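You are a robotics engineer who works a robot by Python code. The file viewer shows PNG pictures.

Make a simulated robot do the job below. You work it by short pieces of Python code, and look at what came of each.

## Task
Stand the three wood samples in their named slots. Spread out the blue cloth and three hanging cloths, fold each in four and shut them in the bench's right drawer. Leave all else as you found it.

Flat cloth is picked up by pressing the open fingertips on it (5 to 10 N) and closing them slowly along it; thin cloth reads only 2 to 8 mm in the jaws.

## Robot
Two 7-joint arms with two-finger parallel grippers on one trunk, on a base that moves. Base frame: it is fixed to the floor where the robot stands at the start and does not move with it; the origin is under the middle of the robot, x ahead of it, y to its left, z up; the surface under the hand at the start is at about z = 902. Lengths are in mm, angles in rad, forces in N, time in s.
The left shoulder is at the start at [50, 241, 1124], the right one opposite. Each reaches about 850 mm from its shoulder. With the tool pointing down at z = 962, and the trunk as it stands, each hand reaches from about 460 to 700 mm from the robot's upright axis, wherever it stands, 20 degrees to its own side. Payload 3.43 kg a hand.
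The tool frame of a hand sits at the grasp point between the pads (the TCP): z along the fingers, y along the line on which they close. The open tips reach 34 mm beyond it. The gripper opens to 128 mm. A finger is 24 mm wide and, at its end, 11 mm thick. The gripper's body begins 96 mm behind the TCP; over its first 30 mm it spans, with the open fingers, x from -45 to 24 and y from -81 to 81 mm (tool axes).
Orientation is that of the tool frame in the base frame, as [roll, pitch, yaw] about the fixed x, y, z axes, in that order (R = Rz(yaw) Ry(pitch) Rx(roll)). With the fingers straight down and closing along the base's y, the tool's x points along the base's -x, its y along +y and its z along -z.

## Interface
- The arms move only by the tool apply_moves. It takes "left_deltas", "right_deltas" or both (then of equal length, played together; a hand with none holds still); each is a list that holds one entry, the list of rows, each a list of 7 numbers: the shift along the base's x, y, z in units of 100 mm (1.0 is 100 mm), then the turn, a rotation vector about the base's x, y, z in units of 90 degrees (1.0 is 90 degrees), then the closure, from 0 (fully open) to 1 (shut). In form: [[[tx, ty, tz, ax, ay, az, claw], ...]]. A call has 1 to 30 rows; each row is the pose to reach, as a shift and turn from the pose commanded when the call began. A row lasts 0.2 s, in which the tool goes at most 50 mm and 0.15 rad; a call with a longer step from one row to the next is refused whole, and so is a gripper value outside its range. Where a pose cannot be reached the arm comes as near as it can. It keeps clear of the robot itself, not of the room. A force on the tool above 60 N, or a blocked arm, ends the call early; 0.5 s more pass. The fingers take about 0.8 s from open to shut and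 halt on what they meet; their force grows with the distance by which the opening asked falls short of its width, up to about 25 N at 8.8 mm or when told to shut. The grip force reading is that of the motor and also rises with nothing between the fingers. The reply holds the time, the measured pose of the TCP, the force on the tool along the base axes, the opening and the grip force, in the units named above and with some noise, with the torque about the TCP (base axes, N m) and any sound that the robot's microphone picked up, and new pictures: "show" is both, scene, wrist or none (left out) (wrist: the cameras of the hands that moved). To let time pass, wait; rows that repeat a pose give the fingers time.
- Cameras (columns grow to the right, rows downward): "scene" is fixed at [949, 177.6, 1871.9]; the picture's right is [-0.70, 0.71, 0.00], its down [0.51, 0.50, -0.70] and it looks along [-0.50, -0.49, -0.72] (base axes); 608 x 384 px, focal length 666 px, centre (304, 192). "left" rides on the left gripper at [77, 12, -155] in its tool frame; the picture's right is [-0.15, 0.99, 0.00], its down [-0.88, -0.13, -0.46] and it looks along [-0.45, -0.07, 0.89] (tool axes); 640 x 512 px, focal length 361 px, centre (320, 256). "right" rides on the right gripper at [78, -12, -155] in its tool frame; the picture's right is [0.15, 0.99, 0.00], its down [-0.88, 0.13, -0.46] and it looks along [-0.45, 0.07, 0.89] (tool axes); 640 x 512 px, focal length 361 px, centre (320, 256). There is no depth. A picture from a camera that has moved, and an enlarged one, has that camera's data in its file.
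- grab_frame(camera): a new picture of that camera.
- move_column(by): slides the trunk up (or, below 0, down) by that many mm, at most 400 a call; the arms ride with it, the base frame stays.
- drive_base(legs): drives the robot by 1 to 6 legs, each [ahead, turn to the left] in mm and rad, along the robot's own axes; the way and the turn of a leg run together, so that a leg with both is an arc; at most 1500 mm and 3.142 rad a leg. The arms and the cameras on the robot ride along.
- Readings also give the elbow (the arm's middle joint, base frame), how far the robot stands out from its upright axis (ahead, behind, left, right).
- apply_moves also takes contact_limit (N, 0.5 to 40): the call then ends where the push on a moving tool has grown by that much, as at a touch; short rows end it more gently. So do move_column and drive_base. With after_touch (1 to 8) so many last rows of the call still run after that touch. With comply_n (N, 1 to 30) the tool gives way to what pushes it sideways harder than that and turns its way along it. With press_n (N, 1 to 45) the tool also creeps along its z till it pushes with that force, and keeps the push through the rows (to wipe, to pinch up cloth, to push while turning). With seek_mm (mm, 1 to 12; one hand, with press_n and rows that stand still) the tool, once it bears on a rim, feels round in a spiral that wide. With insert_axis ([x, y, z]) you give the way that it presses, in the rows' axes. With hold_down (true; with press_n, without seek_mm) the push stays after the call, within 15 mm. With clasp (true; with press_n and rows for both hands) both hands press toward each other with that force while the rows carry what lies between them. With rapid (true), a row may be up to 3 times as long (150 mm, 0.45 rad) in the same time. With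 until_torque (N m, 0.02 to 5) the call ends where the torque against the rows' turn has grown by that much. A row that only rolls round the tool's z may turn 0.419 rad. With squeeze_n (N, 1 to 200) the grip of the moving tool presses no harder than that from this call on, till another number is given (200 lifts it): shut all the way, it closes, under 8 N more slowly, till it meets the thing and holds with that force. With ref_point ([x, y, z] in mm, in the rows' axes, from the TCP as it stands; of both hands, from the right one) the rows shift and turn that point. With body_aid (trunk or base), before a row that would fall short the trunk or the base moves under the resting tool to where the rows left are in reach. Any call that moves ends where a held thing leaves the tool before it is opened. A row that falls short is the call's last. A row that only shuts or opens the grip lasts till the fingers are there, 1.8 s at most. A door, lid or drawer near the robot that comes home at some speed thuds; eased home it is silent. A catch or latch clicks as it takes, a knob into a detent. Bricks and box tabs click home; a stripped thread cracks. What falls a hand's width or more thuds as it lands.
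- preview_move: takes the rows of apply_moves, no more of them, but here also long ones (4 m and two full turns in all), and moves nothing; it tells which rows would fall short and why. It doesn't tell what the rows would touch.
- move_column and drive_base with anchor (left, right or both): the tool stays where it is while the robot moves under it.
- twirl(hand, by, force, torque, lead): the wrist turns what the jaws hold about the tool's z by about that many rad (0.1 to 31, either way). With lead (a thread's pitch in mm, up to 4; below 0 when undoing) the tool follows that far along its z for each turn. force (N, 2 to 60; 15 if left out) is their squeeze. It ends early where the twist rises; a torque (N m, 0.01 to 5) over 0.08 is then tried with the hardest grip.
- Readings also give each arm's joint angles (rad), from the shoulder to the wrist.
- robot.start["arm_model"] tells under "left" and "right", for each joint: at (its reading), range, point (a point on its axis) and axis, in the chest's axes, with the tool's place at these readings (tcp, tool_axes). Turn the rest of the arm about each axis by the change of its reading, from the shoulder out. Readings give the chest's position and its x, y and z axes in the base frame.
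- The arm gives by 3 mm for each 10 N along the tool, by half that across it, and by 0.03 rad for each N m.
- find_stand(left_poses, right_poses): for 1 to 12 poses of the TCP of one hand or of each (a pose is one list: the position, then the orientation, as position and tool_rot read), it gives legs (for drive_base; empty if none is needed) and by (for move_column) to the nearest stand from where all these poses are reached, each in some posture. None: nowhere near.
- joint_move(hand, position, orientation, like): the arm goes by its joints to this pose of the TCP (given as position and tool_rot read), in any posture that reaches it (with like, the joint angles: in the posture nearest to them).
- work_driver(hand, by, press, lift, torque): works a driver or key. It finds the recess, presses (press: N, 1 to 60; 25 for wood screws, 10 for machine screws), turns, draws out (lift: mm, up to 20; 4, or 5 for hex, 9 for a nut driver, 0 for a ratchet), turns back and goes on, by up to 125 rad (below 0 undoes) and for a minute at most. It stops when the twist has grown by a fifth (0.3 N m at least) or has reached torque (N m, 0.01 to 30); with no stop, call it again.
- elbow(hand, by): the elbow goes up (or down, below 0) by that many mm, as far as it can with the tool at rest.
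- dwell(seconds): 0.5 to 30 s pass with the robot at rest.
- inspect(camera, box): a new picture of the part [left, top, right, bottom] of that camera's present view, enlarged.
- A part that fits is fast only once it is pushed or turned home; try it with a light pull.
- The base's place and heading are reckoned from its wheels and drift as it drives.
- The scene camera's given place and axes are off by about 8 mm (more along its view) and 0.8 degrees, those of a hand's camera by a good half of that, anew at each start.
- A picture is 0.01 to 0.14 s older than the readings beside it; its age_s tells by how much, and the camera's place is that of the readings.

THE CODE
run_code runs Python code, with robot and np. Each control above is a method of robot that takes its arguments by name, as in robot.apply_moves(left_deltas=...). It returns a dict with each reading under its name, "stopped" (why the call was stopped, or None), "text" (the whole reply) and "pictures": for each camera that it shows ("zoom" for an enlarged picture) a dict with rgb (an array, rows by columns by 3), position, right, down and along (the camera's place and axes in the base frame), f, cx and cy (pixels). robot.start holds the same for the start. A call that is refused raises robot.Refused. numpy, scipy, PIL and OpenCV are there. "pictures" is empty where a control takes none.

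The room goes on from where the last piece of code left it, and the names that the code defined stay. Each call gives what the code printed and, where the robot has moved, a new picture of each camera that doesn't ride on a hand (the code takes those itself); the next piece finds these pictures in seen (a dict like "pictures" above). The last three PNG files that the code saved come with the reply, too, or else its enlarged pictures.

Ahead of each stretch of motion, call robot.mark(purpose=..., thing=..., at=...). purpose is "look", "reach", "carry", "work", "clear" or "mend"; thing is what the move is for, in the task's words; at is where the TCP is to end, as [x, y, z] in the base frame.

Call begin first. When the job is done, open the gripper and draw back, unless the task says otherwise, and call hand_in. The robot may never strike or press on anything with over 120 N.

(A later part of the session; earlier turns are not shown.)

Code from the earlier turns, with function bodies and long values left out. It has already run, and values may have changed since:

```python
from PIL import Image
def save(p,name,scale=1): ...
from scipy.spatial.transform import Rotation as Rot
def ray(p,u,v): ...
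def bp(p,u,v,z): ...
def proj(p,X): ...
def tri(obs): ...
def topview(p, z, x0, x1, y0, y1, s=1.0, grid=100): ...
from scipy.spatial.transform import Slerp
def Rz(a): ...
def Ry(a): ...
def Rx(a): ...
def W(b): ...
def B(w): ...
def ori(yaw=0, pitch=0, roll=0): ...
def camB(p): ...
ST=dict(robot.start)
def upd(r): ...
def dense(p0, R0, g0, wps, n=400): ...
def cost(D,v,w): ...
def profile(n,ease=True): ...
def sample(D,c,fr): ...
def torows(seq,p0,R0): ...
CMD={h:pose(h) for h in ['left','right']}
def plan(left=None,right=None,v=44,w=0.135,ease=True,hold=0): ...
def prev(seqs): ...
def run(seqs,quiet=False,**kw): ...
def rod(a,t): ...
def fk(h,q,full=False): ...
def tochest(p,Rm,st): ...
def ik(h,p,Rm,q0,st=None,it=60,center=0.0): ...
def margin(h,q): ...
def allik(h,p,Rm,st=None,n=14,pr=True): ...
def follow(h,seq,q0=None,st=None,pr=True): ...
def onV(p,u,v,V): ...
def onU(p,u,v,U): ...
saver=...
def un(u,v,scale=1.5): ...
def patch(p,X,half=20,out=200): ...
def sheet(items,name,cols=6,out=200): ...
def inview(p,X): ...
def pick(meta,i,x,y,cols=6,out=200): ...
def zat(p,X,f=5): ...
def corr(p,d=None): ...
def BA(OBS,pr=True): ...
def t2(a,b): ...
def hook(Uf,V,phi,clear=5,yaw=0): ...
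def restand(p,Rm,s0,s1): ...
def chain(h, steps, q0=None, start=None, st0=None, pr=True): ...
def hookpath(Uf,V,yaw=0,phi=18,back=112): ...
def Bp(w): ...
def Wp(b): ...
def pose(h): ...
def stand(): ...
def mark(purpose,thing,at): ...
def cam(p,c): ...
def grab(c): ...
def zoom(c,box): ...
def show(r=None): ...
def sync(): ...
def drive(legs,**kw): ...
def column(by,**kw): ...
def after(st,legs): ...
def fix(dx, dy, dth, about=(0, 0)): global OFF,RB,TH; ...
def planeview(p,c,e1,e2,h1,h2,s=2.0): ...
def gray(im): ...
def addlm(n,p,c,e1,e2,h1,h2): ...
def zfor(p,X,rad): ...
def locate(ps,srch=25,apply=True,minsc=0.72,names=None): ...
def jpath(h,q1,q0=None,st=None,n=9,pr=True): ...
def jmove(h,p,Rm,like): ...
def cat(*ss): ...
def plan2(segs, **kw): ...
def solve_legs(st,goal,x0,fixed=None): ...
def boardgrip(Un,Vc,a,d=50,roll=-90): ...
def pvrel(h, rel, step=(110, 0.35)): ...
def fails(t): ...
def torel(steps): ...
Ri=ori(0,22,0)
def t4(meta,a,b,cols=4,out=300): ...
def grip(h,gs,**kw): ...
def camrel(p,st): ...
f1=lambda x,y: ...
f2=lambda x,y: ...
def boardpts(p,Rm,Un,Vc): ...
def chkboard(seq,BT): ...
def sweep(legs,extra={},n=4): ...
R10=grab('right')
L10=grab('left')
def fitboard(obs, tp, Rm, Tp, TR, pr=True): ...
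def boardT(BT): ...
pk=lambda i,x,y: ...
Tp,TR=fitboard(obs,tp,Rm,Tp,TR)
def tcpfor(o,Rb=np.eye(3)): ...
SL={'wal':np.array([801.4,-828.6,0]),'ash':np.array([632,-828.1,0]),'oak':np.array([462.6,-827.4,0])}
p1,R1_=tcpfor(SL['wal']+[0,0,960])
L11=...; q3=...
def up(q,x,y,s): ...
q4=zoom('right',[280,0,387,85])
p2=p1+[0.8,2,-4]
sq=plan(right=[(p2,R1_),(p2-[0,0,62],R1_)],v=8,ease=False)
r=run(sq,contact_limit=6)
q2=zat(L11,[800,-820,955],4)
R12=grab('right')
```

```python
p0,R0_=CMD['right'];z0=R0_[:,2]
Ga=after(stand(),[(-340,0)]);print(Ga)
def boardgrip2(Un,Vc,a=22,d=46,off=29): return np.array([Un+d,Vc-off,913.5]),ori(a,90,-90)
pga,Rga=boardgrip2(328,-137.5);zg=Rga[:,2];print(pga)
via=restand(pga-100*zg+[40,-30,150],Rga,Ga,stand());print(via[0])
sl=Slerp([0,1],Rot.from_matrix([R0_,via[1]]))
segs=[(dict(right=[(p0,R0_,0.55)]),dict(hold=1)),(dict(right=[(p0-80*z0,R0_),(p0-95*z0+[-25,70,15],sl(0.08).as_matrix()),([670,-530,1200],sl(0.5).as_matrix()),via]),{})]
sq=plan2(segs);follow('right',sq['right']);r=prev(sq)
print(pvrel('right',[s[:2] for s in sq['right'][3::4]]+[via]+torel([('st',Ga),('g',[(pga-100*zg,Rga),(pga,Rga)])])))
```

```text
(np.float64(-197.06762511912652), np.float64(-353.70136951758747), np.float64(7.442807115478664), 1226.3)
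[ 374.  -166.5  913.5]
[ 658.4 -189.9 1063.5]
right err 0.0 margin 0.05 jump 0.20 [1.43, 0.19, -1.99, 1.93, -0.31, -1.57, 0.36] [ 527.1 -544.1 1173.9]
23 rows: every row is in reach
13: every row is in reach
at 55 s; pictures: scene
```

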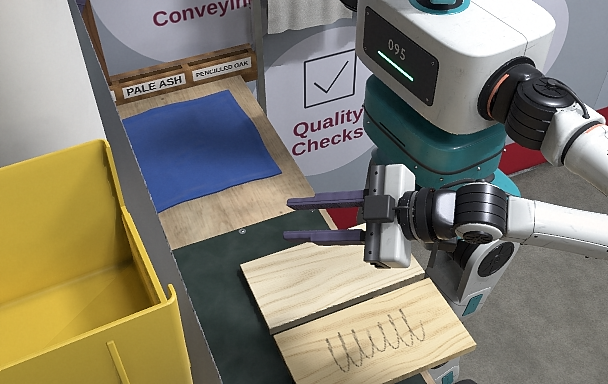

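```python
mark('clear','walnut sample',via[0]);r=run(sq)
if not r['stopped']:
    q2=zat(grab('left'),[800,-820,1050],2.2);saver(q2,'b.png',2,1.2)
    mark('reach','pale ash sample',pga-100*zg+[40,-30,150]);r=drive([(-340,0)])
    R13=grab('right');L13=grab('left');saver(R13,'a.png',3,1.3)
    locate([R13,L13],apply=False)
```

```text
left p [ 562.3  -37.2 1189.6] z [0.684, -0.624, -0.378] y [0.445, 0.768, -0.461] F [ 0.7 -2.4  1.2] w 36.0 gf 0.1 
    q [1.66, 1.58, -1.46, 2.24, -1.1, 0.58, -3.0] elb [ 135.5  243.3 1231. ]
right p [ 659.5 -190.3 1062.2] z [0.929, 0.371, -0.005] y [-0.005, -0.002, -1.0] F [ 0.9 -5.  -3. ] w 57.8 gf 0.2 
    q [1.59, 0.1, -2.14, 1.92, -0.17, -1.62, 0.54] elb [ 532.1 -516.6 1221. ]
stand [ 140.1 -309.7    7.4 1227. ] out [560.0, 280.0, 610.0, 320.0] t 60.7
left p [ 229.3  -79.  1189.8] z [0.686, -0.622, -0.377] y [0.444, 0.769, -0.46] F [-2.  -2.6  0.7] w 36.0 gf 0.1 
    q [1.66, 1.58, -1.46, 2.24, -1.1, 0.58, -3.0] elb [-197.7  200.7 1231. ]
right p [ 326.4 -231.9 1062.3] z [0.928, 0.372, -0.005] y [-0.005, -0.002, -1.0] F [ 1.  -4.3 -0.7] w 57.8 gf 0.1 
    q [1.59, 0.09, -2.14, 1.92, -0.17, -1.62, 0.54] elb [ 199.8 -558.8 1221. ]
stand [-192.6 -351.6    7.7 1227.1] out [560.0, 280.0, 610.0, 320.0] t 63.2
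drift [-8.87, -2.34, 0.19] [('scrFR', 'r', 0.72, [8.3, 4.7]), ('scrML', 'r', 0.95, [3.6, -31.6]), ('scrFR', 'l', 0.73, [-5.4, -4.2]), ('scrMR', 'l', 0.95, [0.5, 5.7]), ('labW2', 'l', 0.73, [1.5, 0.4])]
at 63 s; pictures: scene, b.png, a.png
```

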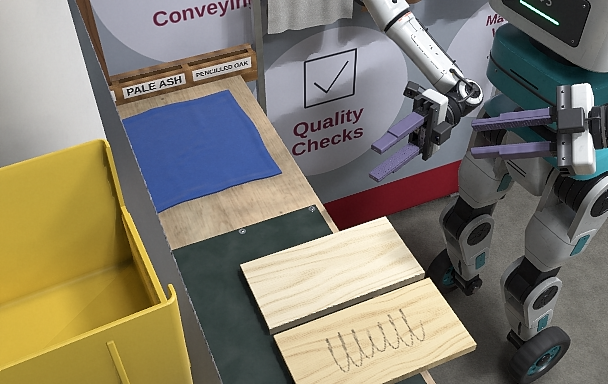

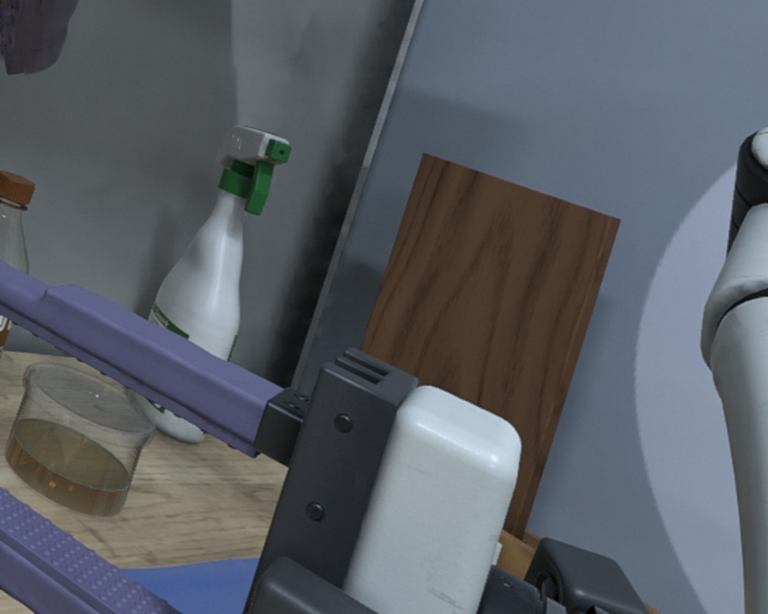

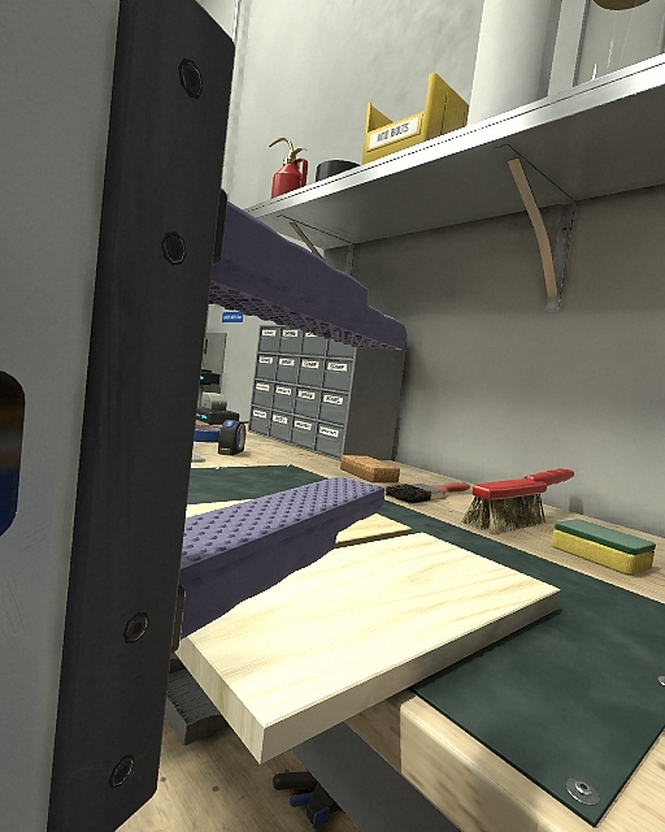

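```python
def un3(x,y,s=1.3): return (y/s,511.5-x/s)   # picture rotated with k=3
def cuv(q,x,y,s=1.3): return un3(x-0.5,y-0.5,s)
for nm,x,y,z in [('NR',263,728,921.5),('NRb',262,765,904),('FR',560,590,921.5),('FL',421,533,921.5),('screw',582,787,906.4)]:
    print(nm,bp(R13,*un3(x,y),z))
S13=grab('scene')
for nm,u,v in [('NR',385,216),('NL',425,273),('FR',239,264)]: print('scene',nm,bp(S13,u,v,921.5))
```

```text
NR [ 331.  -208.1  921.5]
NRb [ 332.5 -208.8  904. ]
FR [ 637.7 -207.2  921.5]
FL [638.3 -53.5 921.5]
screw [ 447.3 -300.   906.4]
scene NR [ 328.5 -213.9  921.5]
scene NL [329.3 -62.  921.5]
scene FR [ 627.9 -216.9  921.5]
at 63 s; pictures: none, as the robot has not moved
```

```python
fix(-1,-3,0)
pga,Rga=boardgrip2(328.5,-137.7,d=46);pga[2]=913;zg=Rga[:,2]
sq=plan(right=[(pga-98*zg+[0,0,75],Rga,0.5),(pga-100*zg+[0,0,10],Rga,0.5),(pga-60*zg,Rga,0.5),(pga,Rga,0.55)],v=34)
for s in sq['right']: print(s[0],(s[0]+s[1]@[12,0,34])[0])
r=prev(sq)
if 'every row' in r['text']:
    mark('reach','pale ash sample',pga);r=run(sq)
    R14=grab('right');saver(R14,'a.png',3,1.3)
```

```text
[ 314.2 -226.2 1050.4] 350.2548451488316
[ 296.1 -212.2 1025.8] 332.1354089174157
[ 284.5 -203.8  995.6] 320.529352362317
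[ 282.6 -203.6  962. ] 318.61406550240235
[ 281.8 -204.1  928.4] 317.8492656213034
[ 305.9 -194.4  914.1] 341.88875587281905
[ 337.  -181.8  913. ] 373.0573271329232
[ 362.  -171.7  913. ] 398.03212916181565
[ 374.5 -166.7  913. ] 410.5195301762617
9 rows: every row is in reach
left p [ 228.   -82.  1189.7] z [0.686, -0.622, -0.378] y [0.443, 0.769, -0.461] F [ 0.1 -3.4  2.1] w 36.0 gf 0.1 
    q [1.66, 1.58, -1.46, 2.24, -1.1, 0.58, -3.0] elb [-198.7  197.7 1231. ]
right p [ 374.3 -167.   912.2] z [0.928, 0.372, 0.004] y [0.004, -0.0, -1.0] F [ 1.6 -3.1 -2.3] w 58.8 gf 0.1 
    q [1.12, -0.12, -2.12, 1.16, -0.47, -1.31, 0.62] elb [ 150.3 -500.4 1085. ]
stand [-194.  -354.6    7.7 1226.9] out [620.0, 280.0, 610.0, 300.0] t 65.5
at 65 s; pictures: scene, a.png
```

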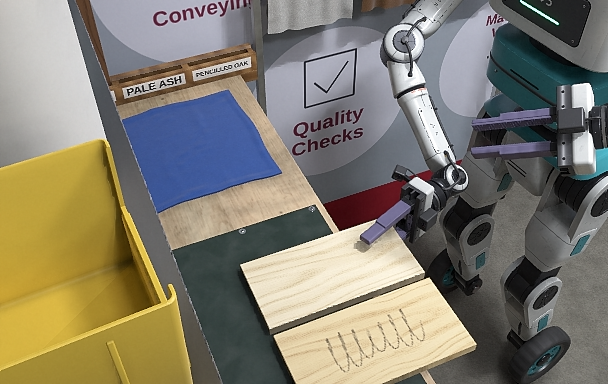

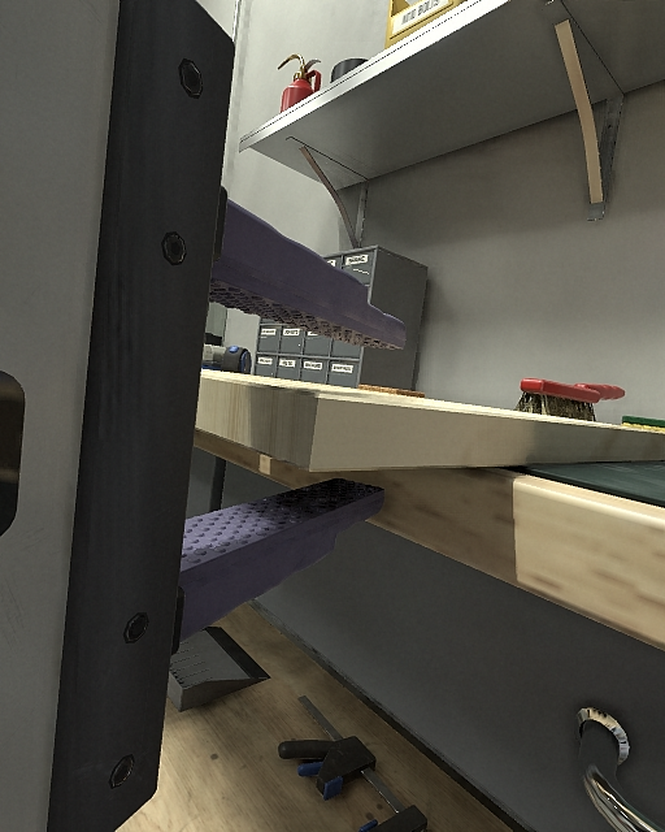

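```python
r=grip('right',[0.72,0.84,1.0],quiet=True);print(ST['right_grip_width'],ST['right_grip_force'])
p0,R0_=CMD['right'];BT=boardpts(p0,R0_,328.5,-137.7);Tp,TR=boardT(BT)
def liftplan(rel=(490,-250,1250.)):
    p0,R0_=CMD['right'];st=stand()
    cr=restand(np.array(rel),Rz(np.radians(-st[2]))@Ri,(0,0,0,0),(*st[:3],0));mid=Slerp([0,1],Rot.from_matrix([R0_,cr[1]]))
    d=cr[0]-p0
    return plan(right=[(p0+[0,0,45],R0_),(p0+[0,0.25*d[1],170],mid(0.15).as_matrix()),(p0+[0.7*d[0],0.7*d[1],d[2]-50],mid(0.6).as_matrix()),cr],w=0.11,v=40),cr
sq,cr=liftplan();chkboard(sq['right'],BT);r=prev(sq)
if 'every row' in r['text'] and 12<ST['right_grip_width']<22:
    mark('carry','pale ash sample',cr[0]);r=run(sq)
    R15=grab('right');saver(R15,'a.png',2,1.3)
```

```text
19.0 24.9
  tcp [ 374.5 -166.7  934.5] zmin 935 low corner [ 328.5 -212.7  934.5]
  tcp [ 374.5 -186.3 1008.3] zmin 989 low corner [ 624.4 -247.9  988.6]
  tcp [ 374.5 -239.8 1065.3] zmin 1019 low corner [ 615.8 -319.1 1019.3]
  tcp [ 372.8 -286.1 1107.1] zmin 1023 low corner [ 596.  -385.  1023.4]
  tcp [ 365.3 -326.2 1138.5] zmin 1015 low corner [ 562.5 -438.5 1015.5]
  tcp [ 354.9 -365.  1164.9] zmin 1005 low corner [ 520.1 -482.2 1004.9]
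  tcp [ 345.  -401.5 1186.8] zmin 994 low corner [ 473.7 -515.1  994.1]
  tcp [ 338.5 -434.9 1204.9] zmin 985 low corner [ 428.1 -536.3  985.1]
  tcp [ 333.8 -465.9 1221. ] zmin 981 low corner [ 383.3 -547.3  981.1]
  tcp [ 329.7 -494.9 1234.8] zmin 983 low corner [ 340.  -549.3  982.6]
  tcp [ 326.6 -521.6 1245.4] zmin 990 low corner [ 300.4 -543.3  989.6]
  tcp [ 325.2 -536.5 1250. ] zmin 996 low corner [ 279.2 -536.5  996. ]
  tcp [ 325.2 -536.5 1250. ] zmin 996 low corner [ 279.2 -536.5  996. ]
23 rows: every row is in reach
left p [ 228.6  -82.  1189.4] z [0.686, -0.622, -0.378] y [0.443, 0.769, -0.461] F [ 0.  -2.2 -1.5] w 36.0 gf 0.1 
    q [1.66, 1.58, -1.46, 2.24, -1.1, 0.58, -3.0] elb [-198.8  197.7 1230. ]
right p [ 324.8 -536.5 1249.3] z [0.379, -0.005, -0.925] y [0.004, 1.0, -0.003] F [ 1.  -1.6 -7. ] w 19.0 gf 25.0 
    q [1.94, 0.8, -1.25, 1.74, 1.57, -1.92, 1.05] elb [ 126.3 -769.9 1315. ]
stand [-194.  -354.6    7.7 1226.8] out [520.0, 280.0, 610.0, 520.0] t 71.6
at 72 s; pictures: scene, a.png
```

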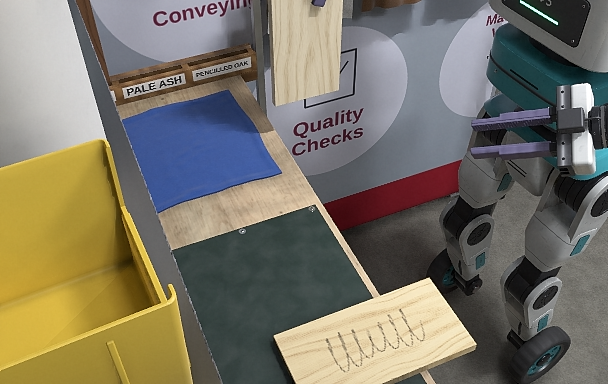

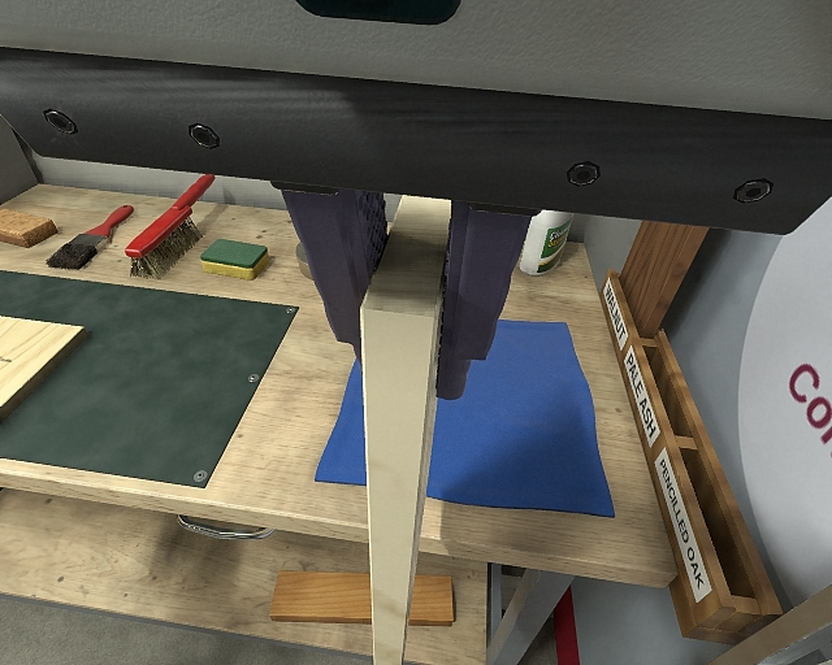

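```python
mark('carry','pale ash sample',[498,-513,1250]);r=drive([(175,0)])
R16=grab('right');L16=grab('left');S16=grab('scene');saver(R16,'b.png',2,1.3)
locate([R16],apply=True)
R16=grab('right');L16=grab('left')
tp,Rm=pose('right');C=tp+BT@Rm.T;print(C)
items=[]
for k,i,p in [('tN',0,L16),('tF',1,L16),('bF',3,L16),('bN',2,S16),('bF',3,S16)]:
    X=C[i]+9*Rm[:,1];q=zat(p,X,4);items.append((k+p['cam'],q,X,28*q['f']/np.linalg.norm(X-q['position'])))
X=C[0];q=zat(R16,X,4);items.append(('tN',q,X,16*q['f']/np.linalg.norm(X-q['position'])))
meta5=sheet(items,'a.png',cols=3,out=400)
```

```text
left p [ 405.   -59.1 1188.1] z [0.684, -0.623, -0.38] y [0.443, 0.768, -0.463] F [ 0.7 -1.9 -0.6] w 36.0 gf 0.0 
    q [1.66, 1.58, -1.46, 2.23, -1.09, 0.58, -3.0] elb [ -24.5  220.4 1230. ]
right p [ 502.2 -513.2 1247.7] z [0.373, -0.006, -0.928] y [0.003, 1.0, -0.005] F [ 0.4 -0.9 -7.4] w 19.0 gf 25.3 
    q [1.94, 0.8, -1.25, 1.73, 1.57, -1.92, 1.04] elb [ 301.3 -746.9 1315. ]
stand [ -17.5 -336.4    7.7 1226.8] out [520.0, 280.0, 610.0, 520.0] t 72.9
drift [-0.01, 5.64, -0.28] [('scrMR', 'r', 0.94, [1.9, 0.5]), ('labA1', 'r', 0.98, [-0.7, 0.9]), ('labA2', 'r', 0.98, [-0.4, 0.3]), ('labW1', 'r', 0.98, [-0.1, -0.4]), ('labW2', 'r', 0.98, [0.2, -0.7])]
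[[ 455.4 -509.5 1293.8]
 [ 605.4 -510.7 1293.5]
 [ 454.8 -511.1  993.8]
 [ 604.8 -512.2  993.5]]
at 73 s; pictures: scene, b.png, a.png
```

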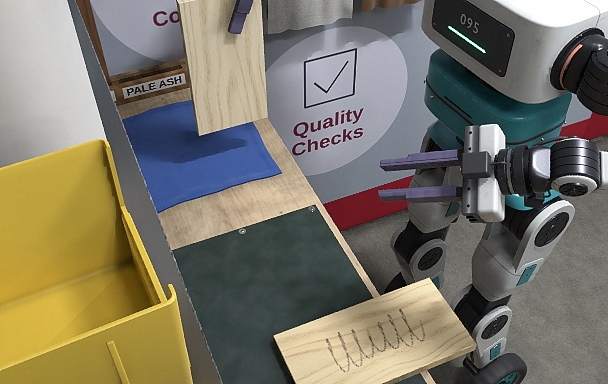

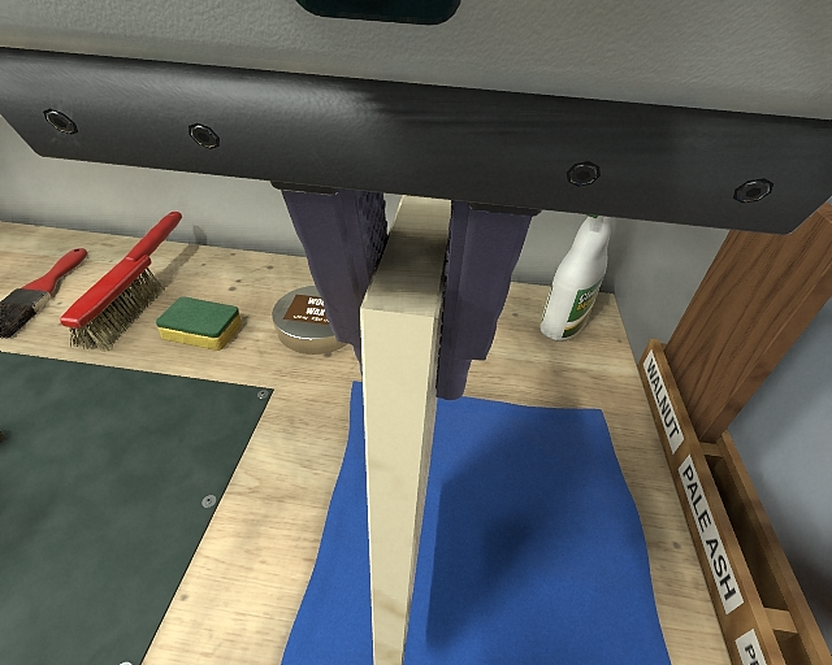

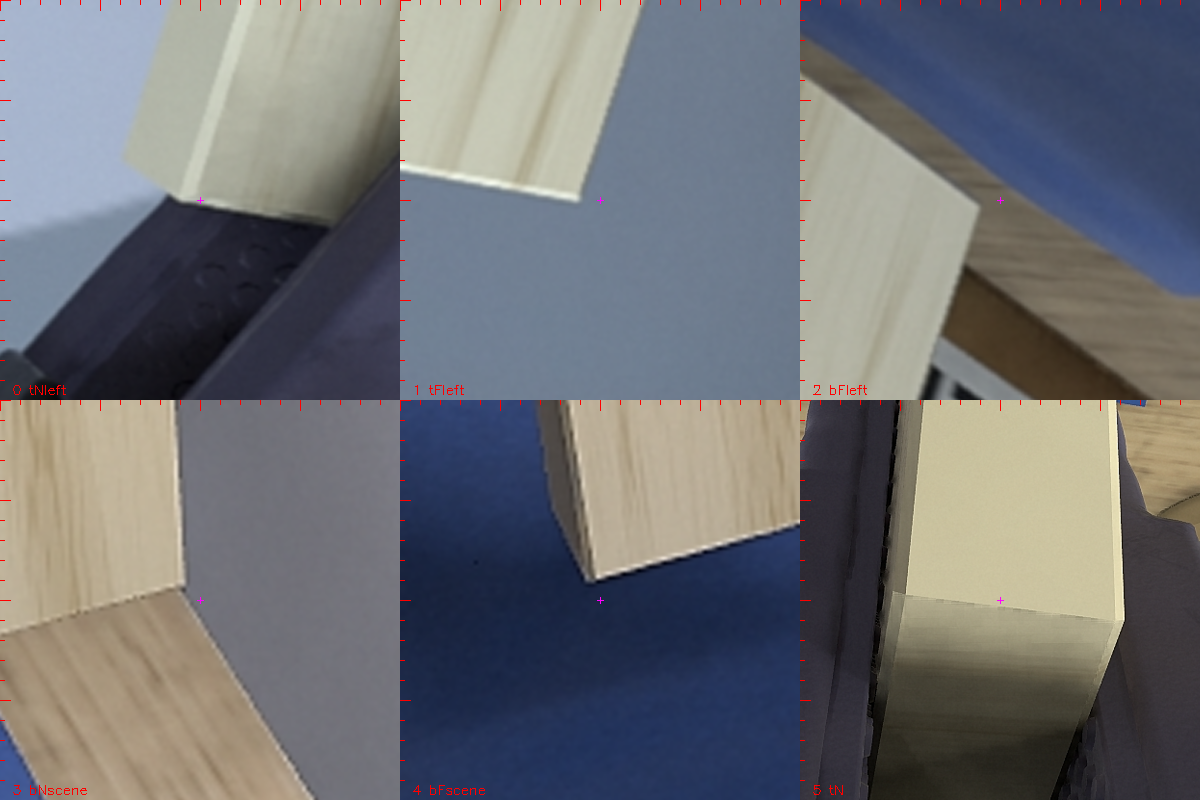

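```python
pk=lambda i,x,y:pick(meta5,i,x,y,cols=3,out=400)
obs=[([-75,8,300],pk(0,183,201),1.5),([75,8,300],pk(1,579,201),1.5),([75,8,0],pk(2,979,207),1.5),([-75,8,0],pk(3,185,585),1.5),([75,8,0],pk(4,591,581),1.5),([-75,0,300],pk(5,1009,608),0.3)]
Tp,TR=fitboard(obs,tp,Rm,Tp,TR);print(tp+Rm@Tp,np.round(Rm@TR,3).tolist())
p1,R1_=tcpfor(SL['ash']+[0,0,960]);print(p1)
sq=plan(right=[(p1+[-25,110,25],R1_),(p1+[-3,18,14],R1_),(p1,R1_)],v=38)
r=prev(sq)
if 'every row' in r['text']:
    mark('carry','pale ash sample',p1);r=run(sq)
    R11=grab('right');L11=grab('left');S11=grab('scene')
    q4=zoom('right',[280,0,387,85]);saver(q4,'a.png',2,1.3)
    q3=zat(S11,[632,-825,955],6);Image.fromarray(planeview(q3,[632,-819,960],[-1,0,0],[0,0,-1],110,45,5)).save('c.png')
    q2=zat(L11,[632,-820,955],5);Image.fromarray(planeview(q2,[632,-819,960],[-1,0,0],[0,0,-1],110,45,5)).save('b.png')
```

```text
fit [-0.6  0.1  1.3] [-0.42, -0.15, -0.19] res [ 0.4  0.4  0.7  0.6  0.1  0.4  0.7 -0.2  0.  -0.2 -0.2 -0.3]
[ 529.9 -513.5  995. ] [[1.0, 0.011, -0.001], [-0.011, 1.0, 0.012], [0.001, -0.012, 1.0]]
[ 603.6 -828.2 1212.7]
11 rows: every row is in reach
left p [ 403.6  -56.  1189.5] z [0.683, -0.625, -0.378] y [0.446, 0.767, -0.461] F [-1.6 -1.4  2.5] w 36.0 gf 0.0 
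    q [1.66, 1.58, -1.46, 2.23, -1.1, 0.58, -3.0] elb [ -22.8  225.7 1230. ]
right p [ 599.9 -827.3 1213.7] z [0.373, 0.006, -0.928] y [-0.002, 1.0, 0.006] F [ 1.9 -0.7 -7.4] w 19.0 gf 24.3 
    q [1.96, 1.07, -1.42, 0.94, 1.44, -1.69, -0.02] elb [ 247.5 -802.1 1291. ]
stand [ -17.6 -330.8    7.4 1226.3] out [580.0, 280.0, 610.0, 640.0] t 76.1
at 76 s; pictures: scene, a.png, c.png, b.png
```

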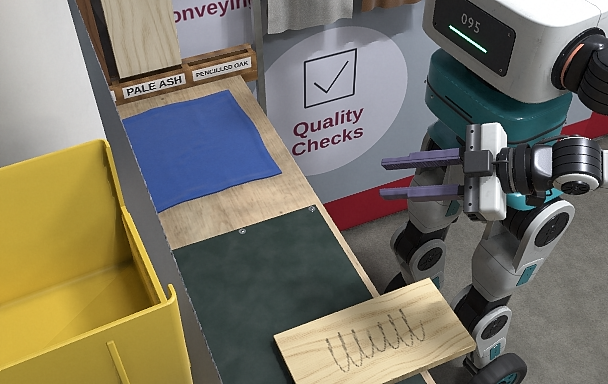

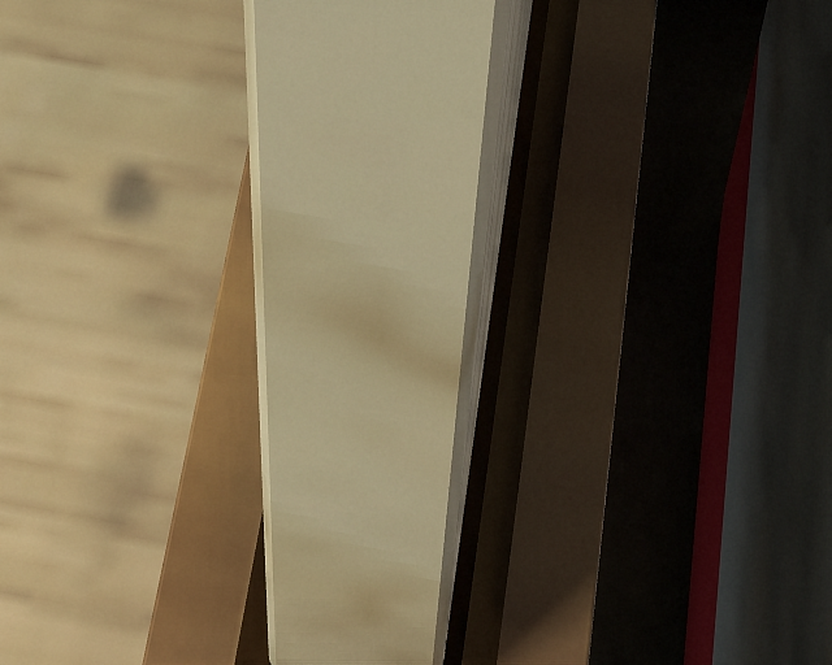

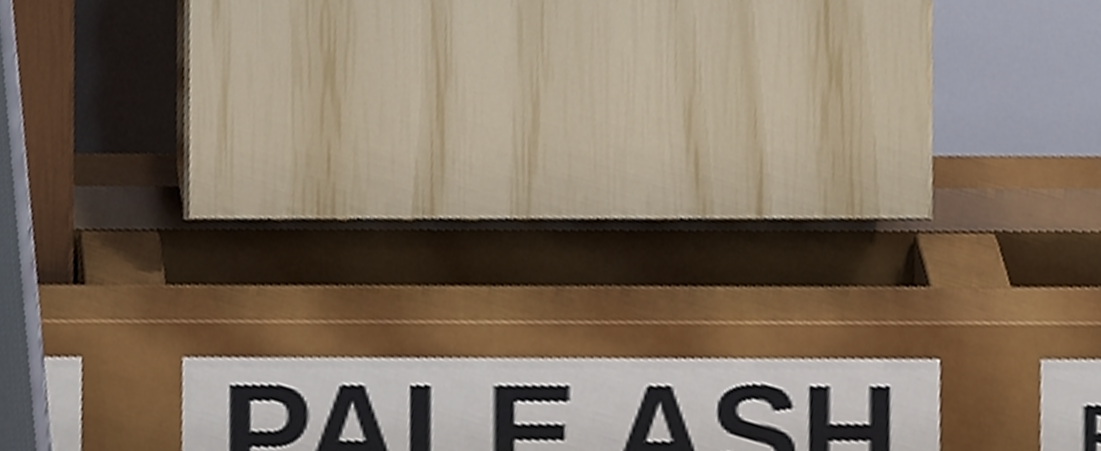

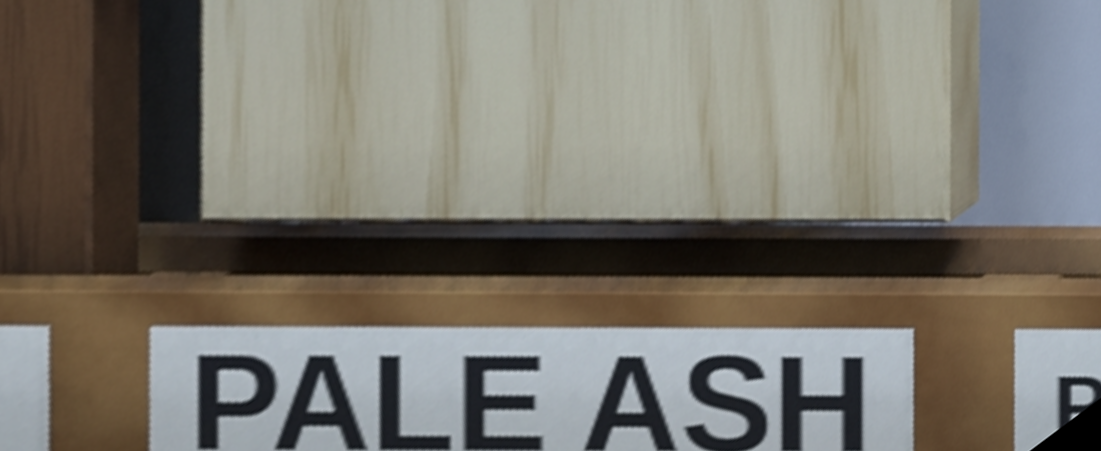

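```python
p2=p1+[2.7,-1,-4]
sq=plan(right=[(p2,R1_),(p2-[0,0,62],R1_)],v=8,ease=False)
mark('carry','pale ash sample',p2-[0,0,57]);r=run(sq,contact_limit=6)
print('bottom',pose('right')[0]+pose('right')[1]@Tp)
q3=zat(grab('scene'),[632,-825,975],4);save(q3,'a.png',1.5)
```

```text
STOPPED: stopped in row 9 (right hand): the force on the tool changed by as much as was asked; the commanded pose now lies on the row's line, as far along as the tool got
left p [ 403.3  -55.8 1189.5] z [0.683, -0.625, -0.378] y [0.446, 0.767, -0.461] F [-1.1 -1.9 -0.1] w 36.0 gf 0.0 
    q [1.66, 1.58, -1.46, 2.23, -1.1, 0.58, -3.0] elb [ -22.8  225.7 1230. ]
right p [ 602.4 -828.5 1154.2] z [0.376, 0.006, -0.926] y [0.0, 1.0, 0.006] F [ 1.9 -0.3 -4.2] w 19.0 gf 25.2 
    q [1.84, 1.16, -1.46, 1.07, 1.49, -1.55, 0.03] elb [ 232.6 -818.8 1267. ]
stand [ -17.6 -330.8    7.4 1226. ] out [580.0, 280.0, 610.0, 640.0] t 79.5
  > stopped in row 9 (right hand): the force on the tool changed by as much as was asked; the commanded pose now lies on the row's line, as far along as the tool got
bottom [ 632.  -828.8  901.6]
at 80 s; pictures: scene, a.png
```

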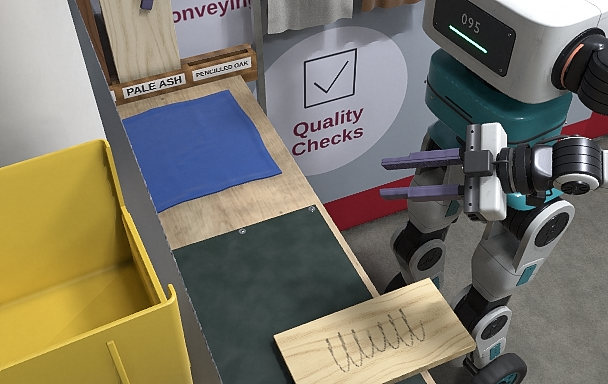

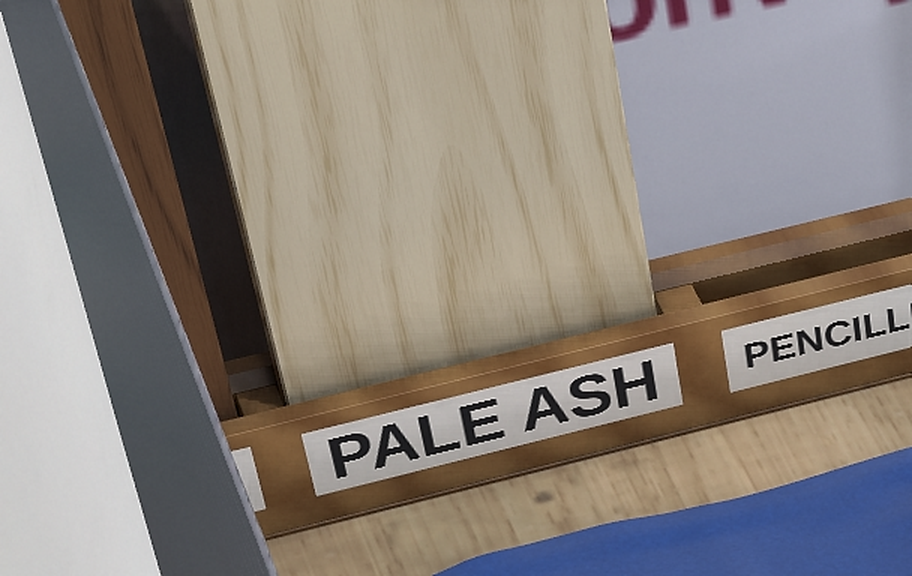

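```python
p0,R0_=CMD['right'];z0=R0_[:,2]
pgo,Rgo=boardgrip2(327.5,25);pgo[2]=913;zg=Rgo[:,2]
pio=np.array([462.6-29,-827.4,1156.])
for G in [(-188,-353,30),(-188,-353,37),(-190,-320,25),(-170,-350,32),(-200,-290,20)]:
    Go=(*G,1226)
    via=restand(pgo-100*zg+[30,-30,130],Rgo,Go,stand());sl=Slerp([0,1],Rot.from_matrix([R0_,via[1]]))
    out=[(p0-80*z0,R0_),((p0+via[0])/2+[0,-30,70],sl(0.5).as_matrix()),via]
    mid=Slerp([0,1],Rot.from_matrix([Rgo,Ri]))
    rel=out+torel([('st',Go),('g',[(pgo-100*zg,Rgo),(pgo,Rgo),(pgo+[0,-90,170],mid(0.15).as_matrix()),([380,-300,1200],mid(0.6).as_matrix()),([400,-550,1250],Ri),(pio+[0,0,60],Ri),(pio,Ri)])])
    t=pvrel('right',rel,step=(150,0.45));print(G,via[0],t[:3],fails(t))
    _=allik('right',pio+[0,0,60],Ri,Go,n=6)
```

```text
(-188, -353, 30) [ 551.  -262.1 1043. ] 19: OK
    [2.35, 0.39, 1.48, 1.27, 1.18, 1.42, 1.94] margin 0.59 elbow [ 215.1 -556.6 1423.2]
    [0.67, 2.02, -0.48, 1.27, 1.84, -1.51, 0.02] margin 0.50 elbow [  61.8 -814.8 1335. ]
    [0.03, 2.53, -0.93, 1.27, -0.21, 1.04, 2.66] margin 0.04 elbow [  75.1 -700.2 1470.8]
    [-0.46, 1.5, 1.35, 1.27, 1.15, -2.0, -0.02] margin 0.01 elbow [ 133.7 -804.4 1222.2]
(-188, -353, 37) [ 555.1 -331.9 1043. ] 19: 16, 17, 18, 19 | row 16: joint 1, 6 at its end (1 is at the shoulder)
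    [2.37, 0.52, 1.3, 1.29, 1.24, 1.48, 1.86] margin 0.53 elbow [ 241.3 -545.9 1415.5]
    [0.94, 2.14, -0.75, 1.29, 1.83, -1.53, -0.02] margin 0.43 elbow [  65.  -800.6 1328.9]
    [0.14, 2.56, -1.17, 1.29, -0.14, 1.04, 2.57] margin 0.00 elbow [  86.9 -678.7 1474.6]
(-190, -320, 25) [ 534.8 -244.8 1043. ] 19: OK
    [2.28, 0.42, 1.52, 1.12, 1.23, 1.46, 1.99] margin 0.54 elbow [ 206.3 -562.3 1406.2]
    [0.08, 1.66, 0.57, 1.12, 1.37, -1.81, -0.06] margin 0.20 elbow [  99.9 -790.6 1264.7]
    [2.1, 1.52, -1.33, 1.12, 1.23, -1.88, -0.08] margin 0.12 elbow [ 113.2 -785.2 1248.2]
    [-0.12, 2.47, -0.8, 1.12, -0.17, 1.1, 2.61] margin 0.10 elbow [  80.9 -685.7 1456. ]
(-170, -350, 32) [ 535.4 -277.2 1043. ] 19: 17, 18, 19 | row 17: joint 1, 6 at its end (1 is at the shoulder)
    [2.38, 0.41, 1.42, 1.34, 1.18, 1.43, 1.87] margin 0.58 elbow [ 235.4 -547.6 1428.1]
    [0.86, 2.08, -0.65, 1.34, 1.83, -1.52, 0.02] margin 0.48 elbow [  63.5 -813.7 1330.2]
    [0.15, 2.55, -1.01, 1.34, -0.27, 1.03, 2.67] margin 0.01 elbow [  75.6 -700.1 1473.4]
    [-1.14, 1.41, 2.02, 1.35, 1.22, -2.01, -0.0] margin 0.00 elbow [ 135.6 -807.5 1220.1]
(-200, -290, 20) [ 528.5 -228.5 1043. ] 19: OK
    [2.23, 0.48, 1.59, 0.88, 1.24, 1.49, 2.1] margin 0.52 elbow [ 182.1 -579.1 1388.2]
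    [-0.25, 1.93, 0.43, 0.88, 1.82, -1.53, -0.18] margin 0.48 elbow [  71.8 -753.9 1333.4]
    [2.21, 1.34, -1.57, 0.88, 1.32, -1.76, -0.18] margin 0.25 elbow [  98.3 -754.8 1279.2]
    [-0.34, 2.4, -0.62, 0.88, -0.13, 1.19, 2.58] margin 0.16 elbow [  87.1 -673.3 1429.6]
at 80 s; pictures: scene
```

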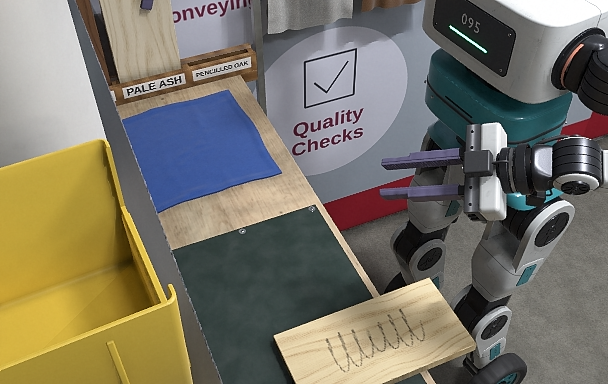

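```python
Go=(-193,-308,23,1226)
via=restand(pgo-100*zg+[30,-30,130],Rgo,Go,stand());sl=Slerp([0,1],Rot.from_matrix([R0_,via[1]]));print(via[0])
segs=[(dict(right=[(p0,R0_,0.55)]),dict(hold=1)),(dict(right=[(p0-80*z0,R0_),(p0-95*z0+[-20,70,15],sl(0.08).as_matrix()),([540,-530,1190],sl(0.5).as_matrix()),via]),{})]
sq=plan2(segs);r=prev(sq)
legs=solve_legs(stand(),Go,[(-80,-22),(-100,38)]);print(legs)
if 'every row' in r['text']:
    mark('clear','pale ash sample',via[0]);r=run(sq)
    if not r['stopped']:
        mark('reach','pencilled oak sample',pgo-100*zg+[30,-30,130]);r=drive(legs)
        R13=grab('right');saver(R13,'a.png',3,1.3)
        S13=grab('scene');Image.fromarray(topview(S13,921.5,290,660,-90,130,2,grid=50)).save('b.png')
```

```text
[ 531.1 -238.  1043. ]
22 rows: every row is in reach
[[-92.6, -37.2], [-89.4, 52.8]]
left p [ 403.   -55.6 1189.7] z [0.683, -0.626, -0.378] y [0.447, 0.766, -0.461] F [ 0.1 -2.3  0.8] w 36.0 gf 0.0 
    q [1.66, 1.58, -1.46, 2.24, -1.1, 0.58, -3.0] elb [ -22.8  225.7 1231. ]
right p [ 531.8 -238.3 1043.2] z [0.993, 0.115, -0.0] y [-0.0, -0.0, -1.0] F [ 3.2 -4.8 -1.8] w 57.8 gf 0.1 
    q [1.59, -0.03, -2.2, 1.75, 0.04, -1.78, 0.64] elb [ 365.7 -498.  1221. ]
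stand [ -17.6 -330.8    7.4 1227.2] out [590.0, 280.0, 610.0, 300.0] t 85.5
left p [ 144.2   68.  1189.5] z [0.822, -0.426, -0.378] y [0.232, 0.856, -0.461] F [-0.2 -2.3 -0.6] w 36.0 gf 0.0 
    q [1.65, 1.58, -1.46, 2.23, -1.1, 0.58, -3.0] elb [-340.7  229.6 1231. ]
right p [ 315.7  -75.7 1043. ] z [0.929, 0.369, -0.002] y [-0.002, -0.001, -1.0] F [ 2.  -2.6 -2.3] w 57.8 gf 0.0 
    q [1.58, -0.02, -2.2, 1.75, 0.04, -1.78, 0.64] elb [ 222.6 -370.8 1220. ]
stand [-194.3 -308.    22.3 1227.2] out [590.0, 280.0, 610.0, 300.0] t 90.1
at 90 s; pictures: scene, a.png, b.png
```

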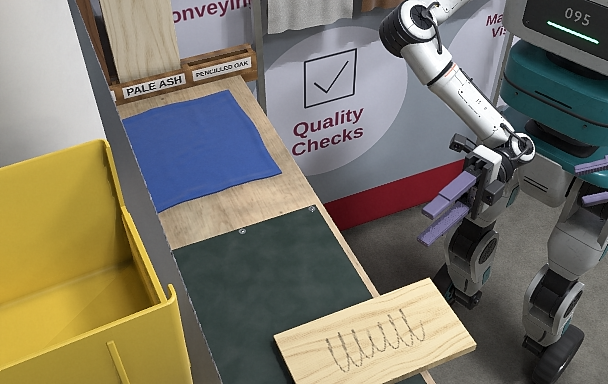

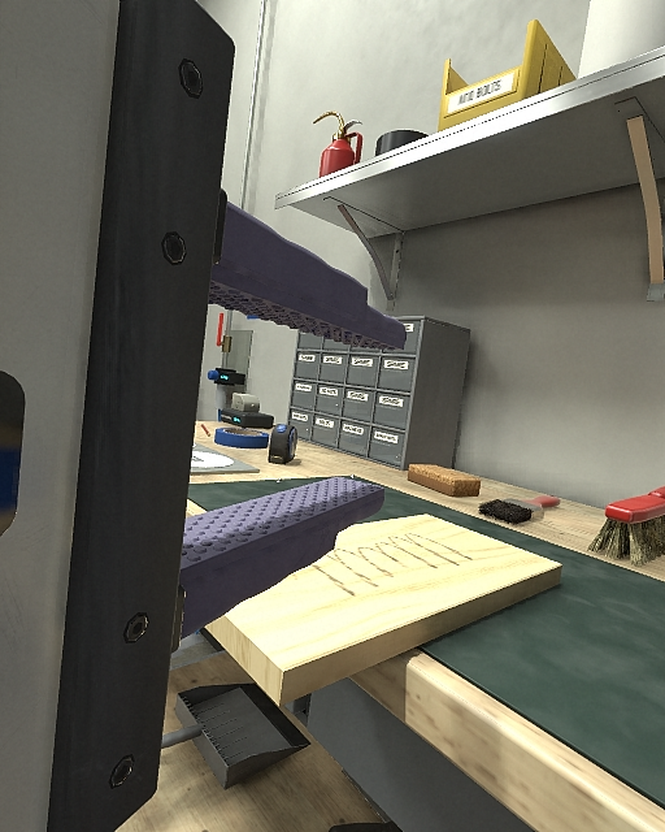

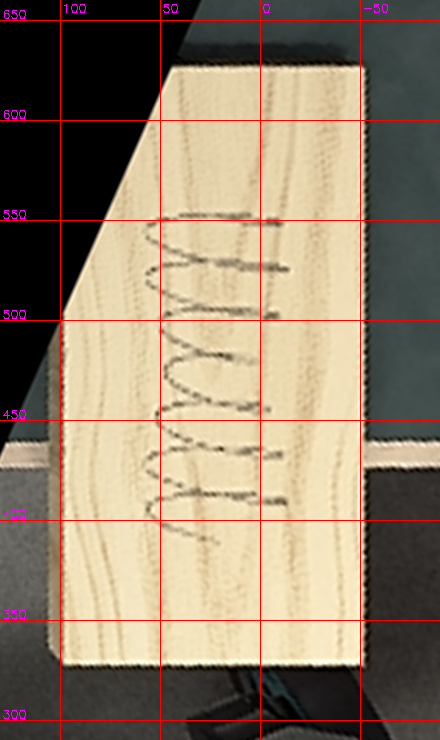

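```python
cs={nm:bp(R13,*un3(x,y),924.3) for nm,x,y in [('NR',282,671),('FR',561,565),('FL',425,513)]};print(cs)
Un=(cs['NR'][0]+cs['FR'][0]-300)/2;Vc=(cs['NR'][1]+cs['FR'][1])/2+75;print(Un,Vc)
if abs(Un-327.5)<12 and abs(Vc-24)<14:
    fix(327.5-Un,24-Vc,0)
    pgo,Rgo=boardgrip2(327.5,24,d=46);pgo[2]=913;zg=Rgo[:,2]
    sq=plan(right=[(pgo-98*zg+[0,0,70],Rgo,0.5),(pgo-100*zg+[0,0,10],Rgo,0.5),(pgo-60*zg,Rgo,0.5),(pgo,Rgo,0.55)],v=34)
    r=prev(sq)
    if 'every row' in r['text']:
        mark('reach','pencilled oak sample',pgo);r=run(sq)
        R14=grab('right');saver(R14,'a.png',3,1.3)
```

```text
{'NR': array([329.1, -49.2, 924.3]), 'FR': array([628. , -48.7, 924.3]), 'FL': array([635.9, 106. , 924.3])}
328.5550357543269 26.019493902587584
9 rows: every row is in reach
left p [ 142.4   66.2 1189.8] z [0.822, -0.426, -0.378] y [0.232, 0.856, -0.461] F [ 0.5 -2.8 -1.1] w 36.0 gf 0.0 
    q [1.65, 1.58, -1.46, 2.23, -1.1, 0.58, -3.0] elb [-341.8  227.6 1230. ]
right p [373.3  -4.8 913.1] z [0.928, 0.373, 0.002] y [-0.0, 0.005, -1.0] F [ 2.9 -5.7 -3. ] w 58.8 gf 0.1 
    q [1.11, -0.2, -2.1, 0.92, -0.3, -1.34, 0.62] elb [ 159.8 -339.3 1085. ]
stand [-195.5 -309.9   22.3 1226.6] out [670.0, 280.0, 610.0, 300.0] t 92.4
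at 92 s; pictures: scene, a.png
```

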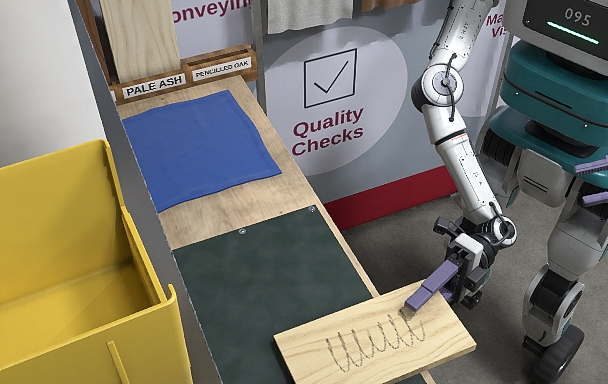

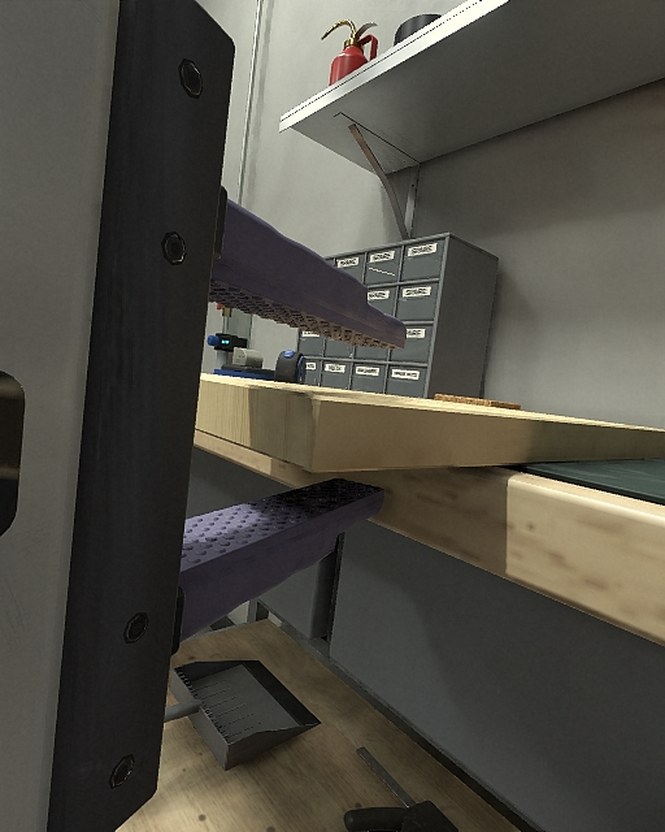

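```python
r=grip('right',[0.72,0.84,1.0],quiet=True);print(ST['right_grip_width'],ST['right_grip_force'])
p0,R0_=CMD['right'];BT=boardpts(p0,R0_,327.5,24);Tp,TR=boardT(BT)
end=np.array([425,-690,1238.]);mid=Slerp([0,1],Rot.from_matrix([R0_,Ri]))
sq=plan(right=[(p0+[0,0,45],R0_),(p0+[0,-100,170],mid(0.15).as_matrix()),([380,-310,1200],mid(0.6).as_matrix()),([405,-540,1245],Ri),(end,Ri)],w=0.11,v=42)
chkboard(sq['right'],BT);r=prev(sq)
if 'every row' in r['text'] and 12<ST['right_grip_width']<22:
    mark('carry','pencilled oak sample',end);r=run(sq)
    R16=grab('right');saver(R16,'b.png',2,1.3)
    locate([R16],apply=True)
    R16=grab('right');L16=grab('left');S16=grab('scene')
    tp,Rm=pose('right');C=tp+BT@Rm.T;print(C)
    items=[]
    for k,i,p in [('tN',0,L16),('tF',1,L16),('bF',3,L16),('bN',2,S16),('bF',3,S16)]:
        X=C[i]+9*Rm[:,1];q=zat(p,X,4);items.append((k+p['cam'],q,X,28*q['f']/np.linalg.norm(X-q['position'])))
    X=C[0];q=zat(R16,X,4);items.append(('tN',q,X,16*q['f']/np.linalg.norm(X-q['position'])))
    meta5=sheet(items,'a.png',cols=3,out=400)
```

```text
19.0 25.1
  tcp [373.5  -5.  935.2] zmin 935 low corner [327.5 -51.  935.2]
  tcp [ 373.5  -27.2 1010.5] zmin 990 low corner [623.2 -89.4 990. ]
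  tcp [ 373.5  -85.  1066.7] zmin 1020 low corner [ 614.5 -164.9 1019.9]
  tcp [ 373.7 -135.4 1107.1] zmin 1023 low corner [ 596.9 -234.4 1023.3]
  tcp [ 374.6 -179.6 1138.3] zmin 1016 low corner [ 572.2 -291.7 1015.8]
  tcp [ 376.2 -224.5 1164.8] zmin 1006 low corner [ 542.4 -341.7 1005.8]
  tcp [ 378.2 -271.5 1186.5] zmin 995 low corner [ 508.8 -385.4  995.1]
  tcp [ 380.6 -321.9 1203.7] zmin 985 low corner [ 472.8 -424.4  985.4]
  tcp [ 385.1 -376.1 1219.5] zmin 981 low corner [ 437.9 -459.4  981. ]
  tcp [ 391.7 -433.5 1233.5] zmin 982 low corner [ 405.7 -490.9  982.2]
  tcp [ 399.3 -494.1 1242.7] zmin 987 low corner [ 377.2 -519.9  986.8]
  tcp [ 407.7 -562.1 1244.9] zmin 991 low corner [ 361.7 -562.1  990.9]
  tcp [ 418.3 -642.2 1242.2] zmin 988 low corner [ 372.3 -642.2  988.2]
  tcp [ 425. -690. 1238.] zmin 984 low corner [ 379. -690.  984.]
  tcp [ 425. -690. 1238.] zmin 984 low corner [ 379. -690.  984.]
27 rows: every row is in reach
left p [ 142.9   65.9 1189.6] z [0.821, -0.426, -0.379] y [0.232, 0.857, -0.461] F [ 0.3 -2.1  0.3] w 36.0 gf 0.0 
    q [1.65, 1.58, -1.46, 2.23, -1.1, 0.58, -3.0] elb [-341.8  227.6 1231. ]
right p [ 424.4 -690.3 1237.5] z [0.377, -0.005, -0.926] y [-0.0, 1.0, -0.005] F [ 1.  -1.3 -6.5] w 19.0 gf 25.4 
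    q [1.99, 1.4, -1.28, 1.44, 1.37, -1.92, 0.34] elb [ 118.6 -766.6 1262. ]
stand [-195.5 -309.9   22.3 1227.4] out [500.0, 280.0, 610.0, 640.0] t 100.0
drift [4.45, 4.19, 0.25] [('scrMR', 'r', 0.92, [0.0, 0.0])]
[[ 384.4 -683.3 1283.4]
 [ 534.4 -682.6 1283.8]
 [ 385.3 -684.9  983.4]
 [ 535.3 -684.2  983.8]]
at 100 s; pictures: scene, b.png, a.png
```

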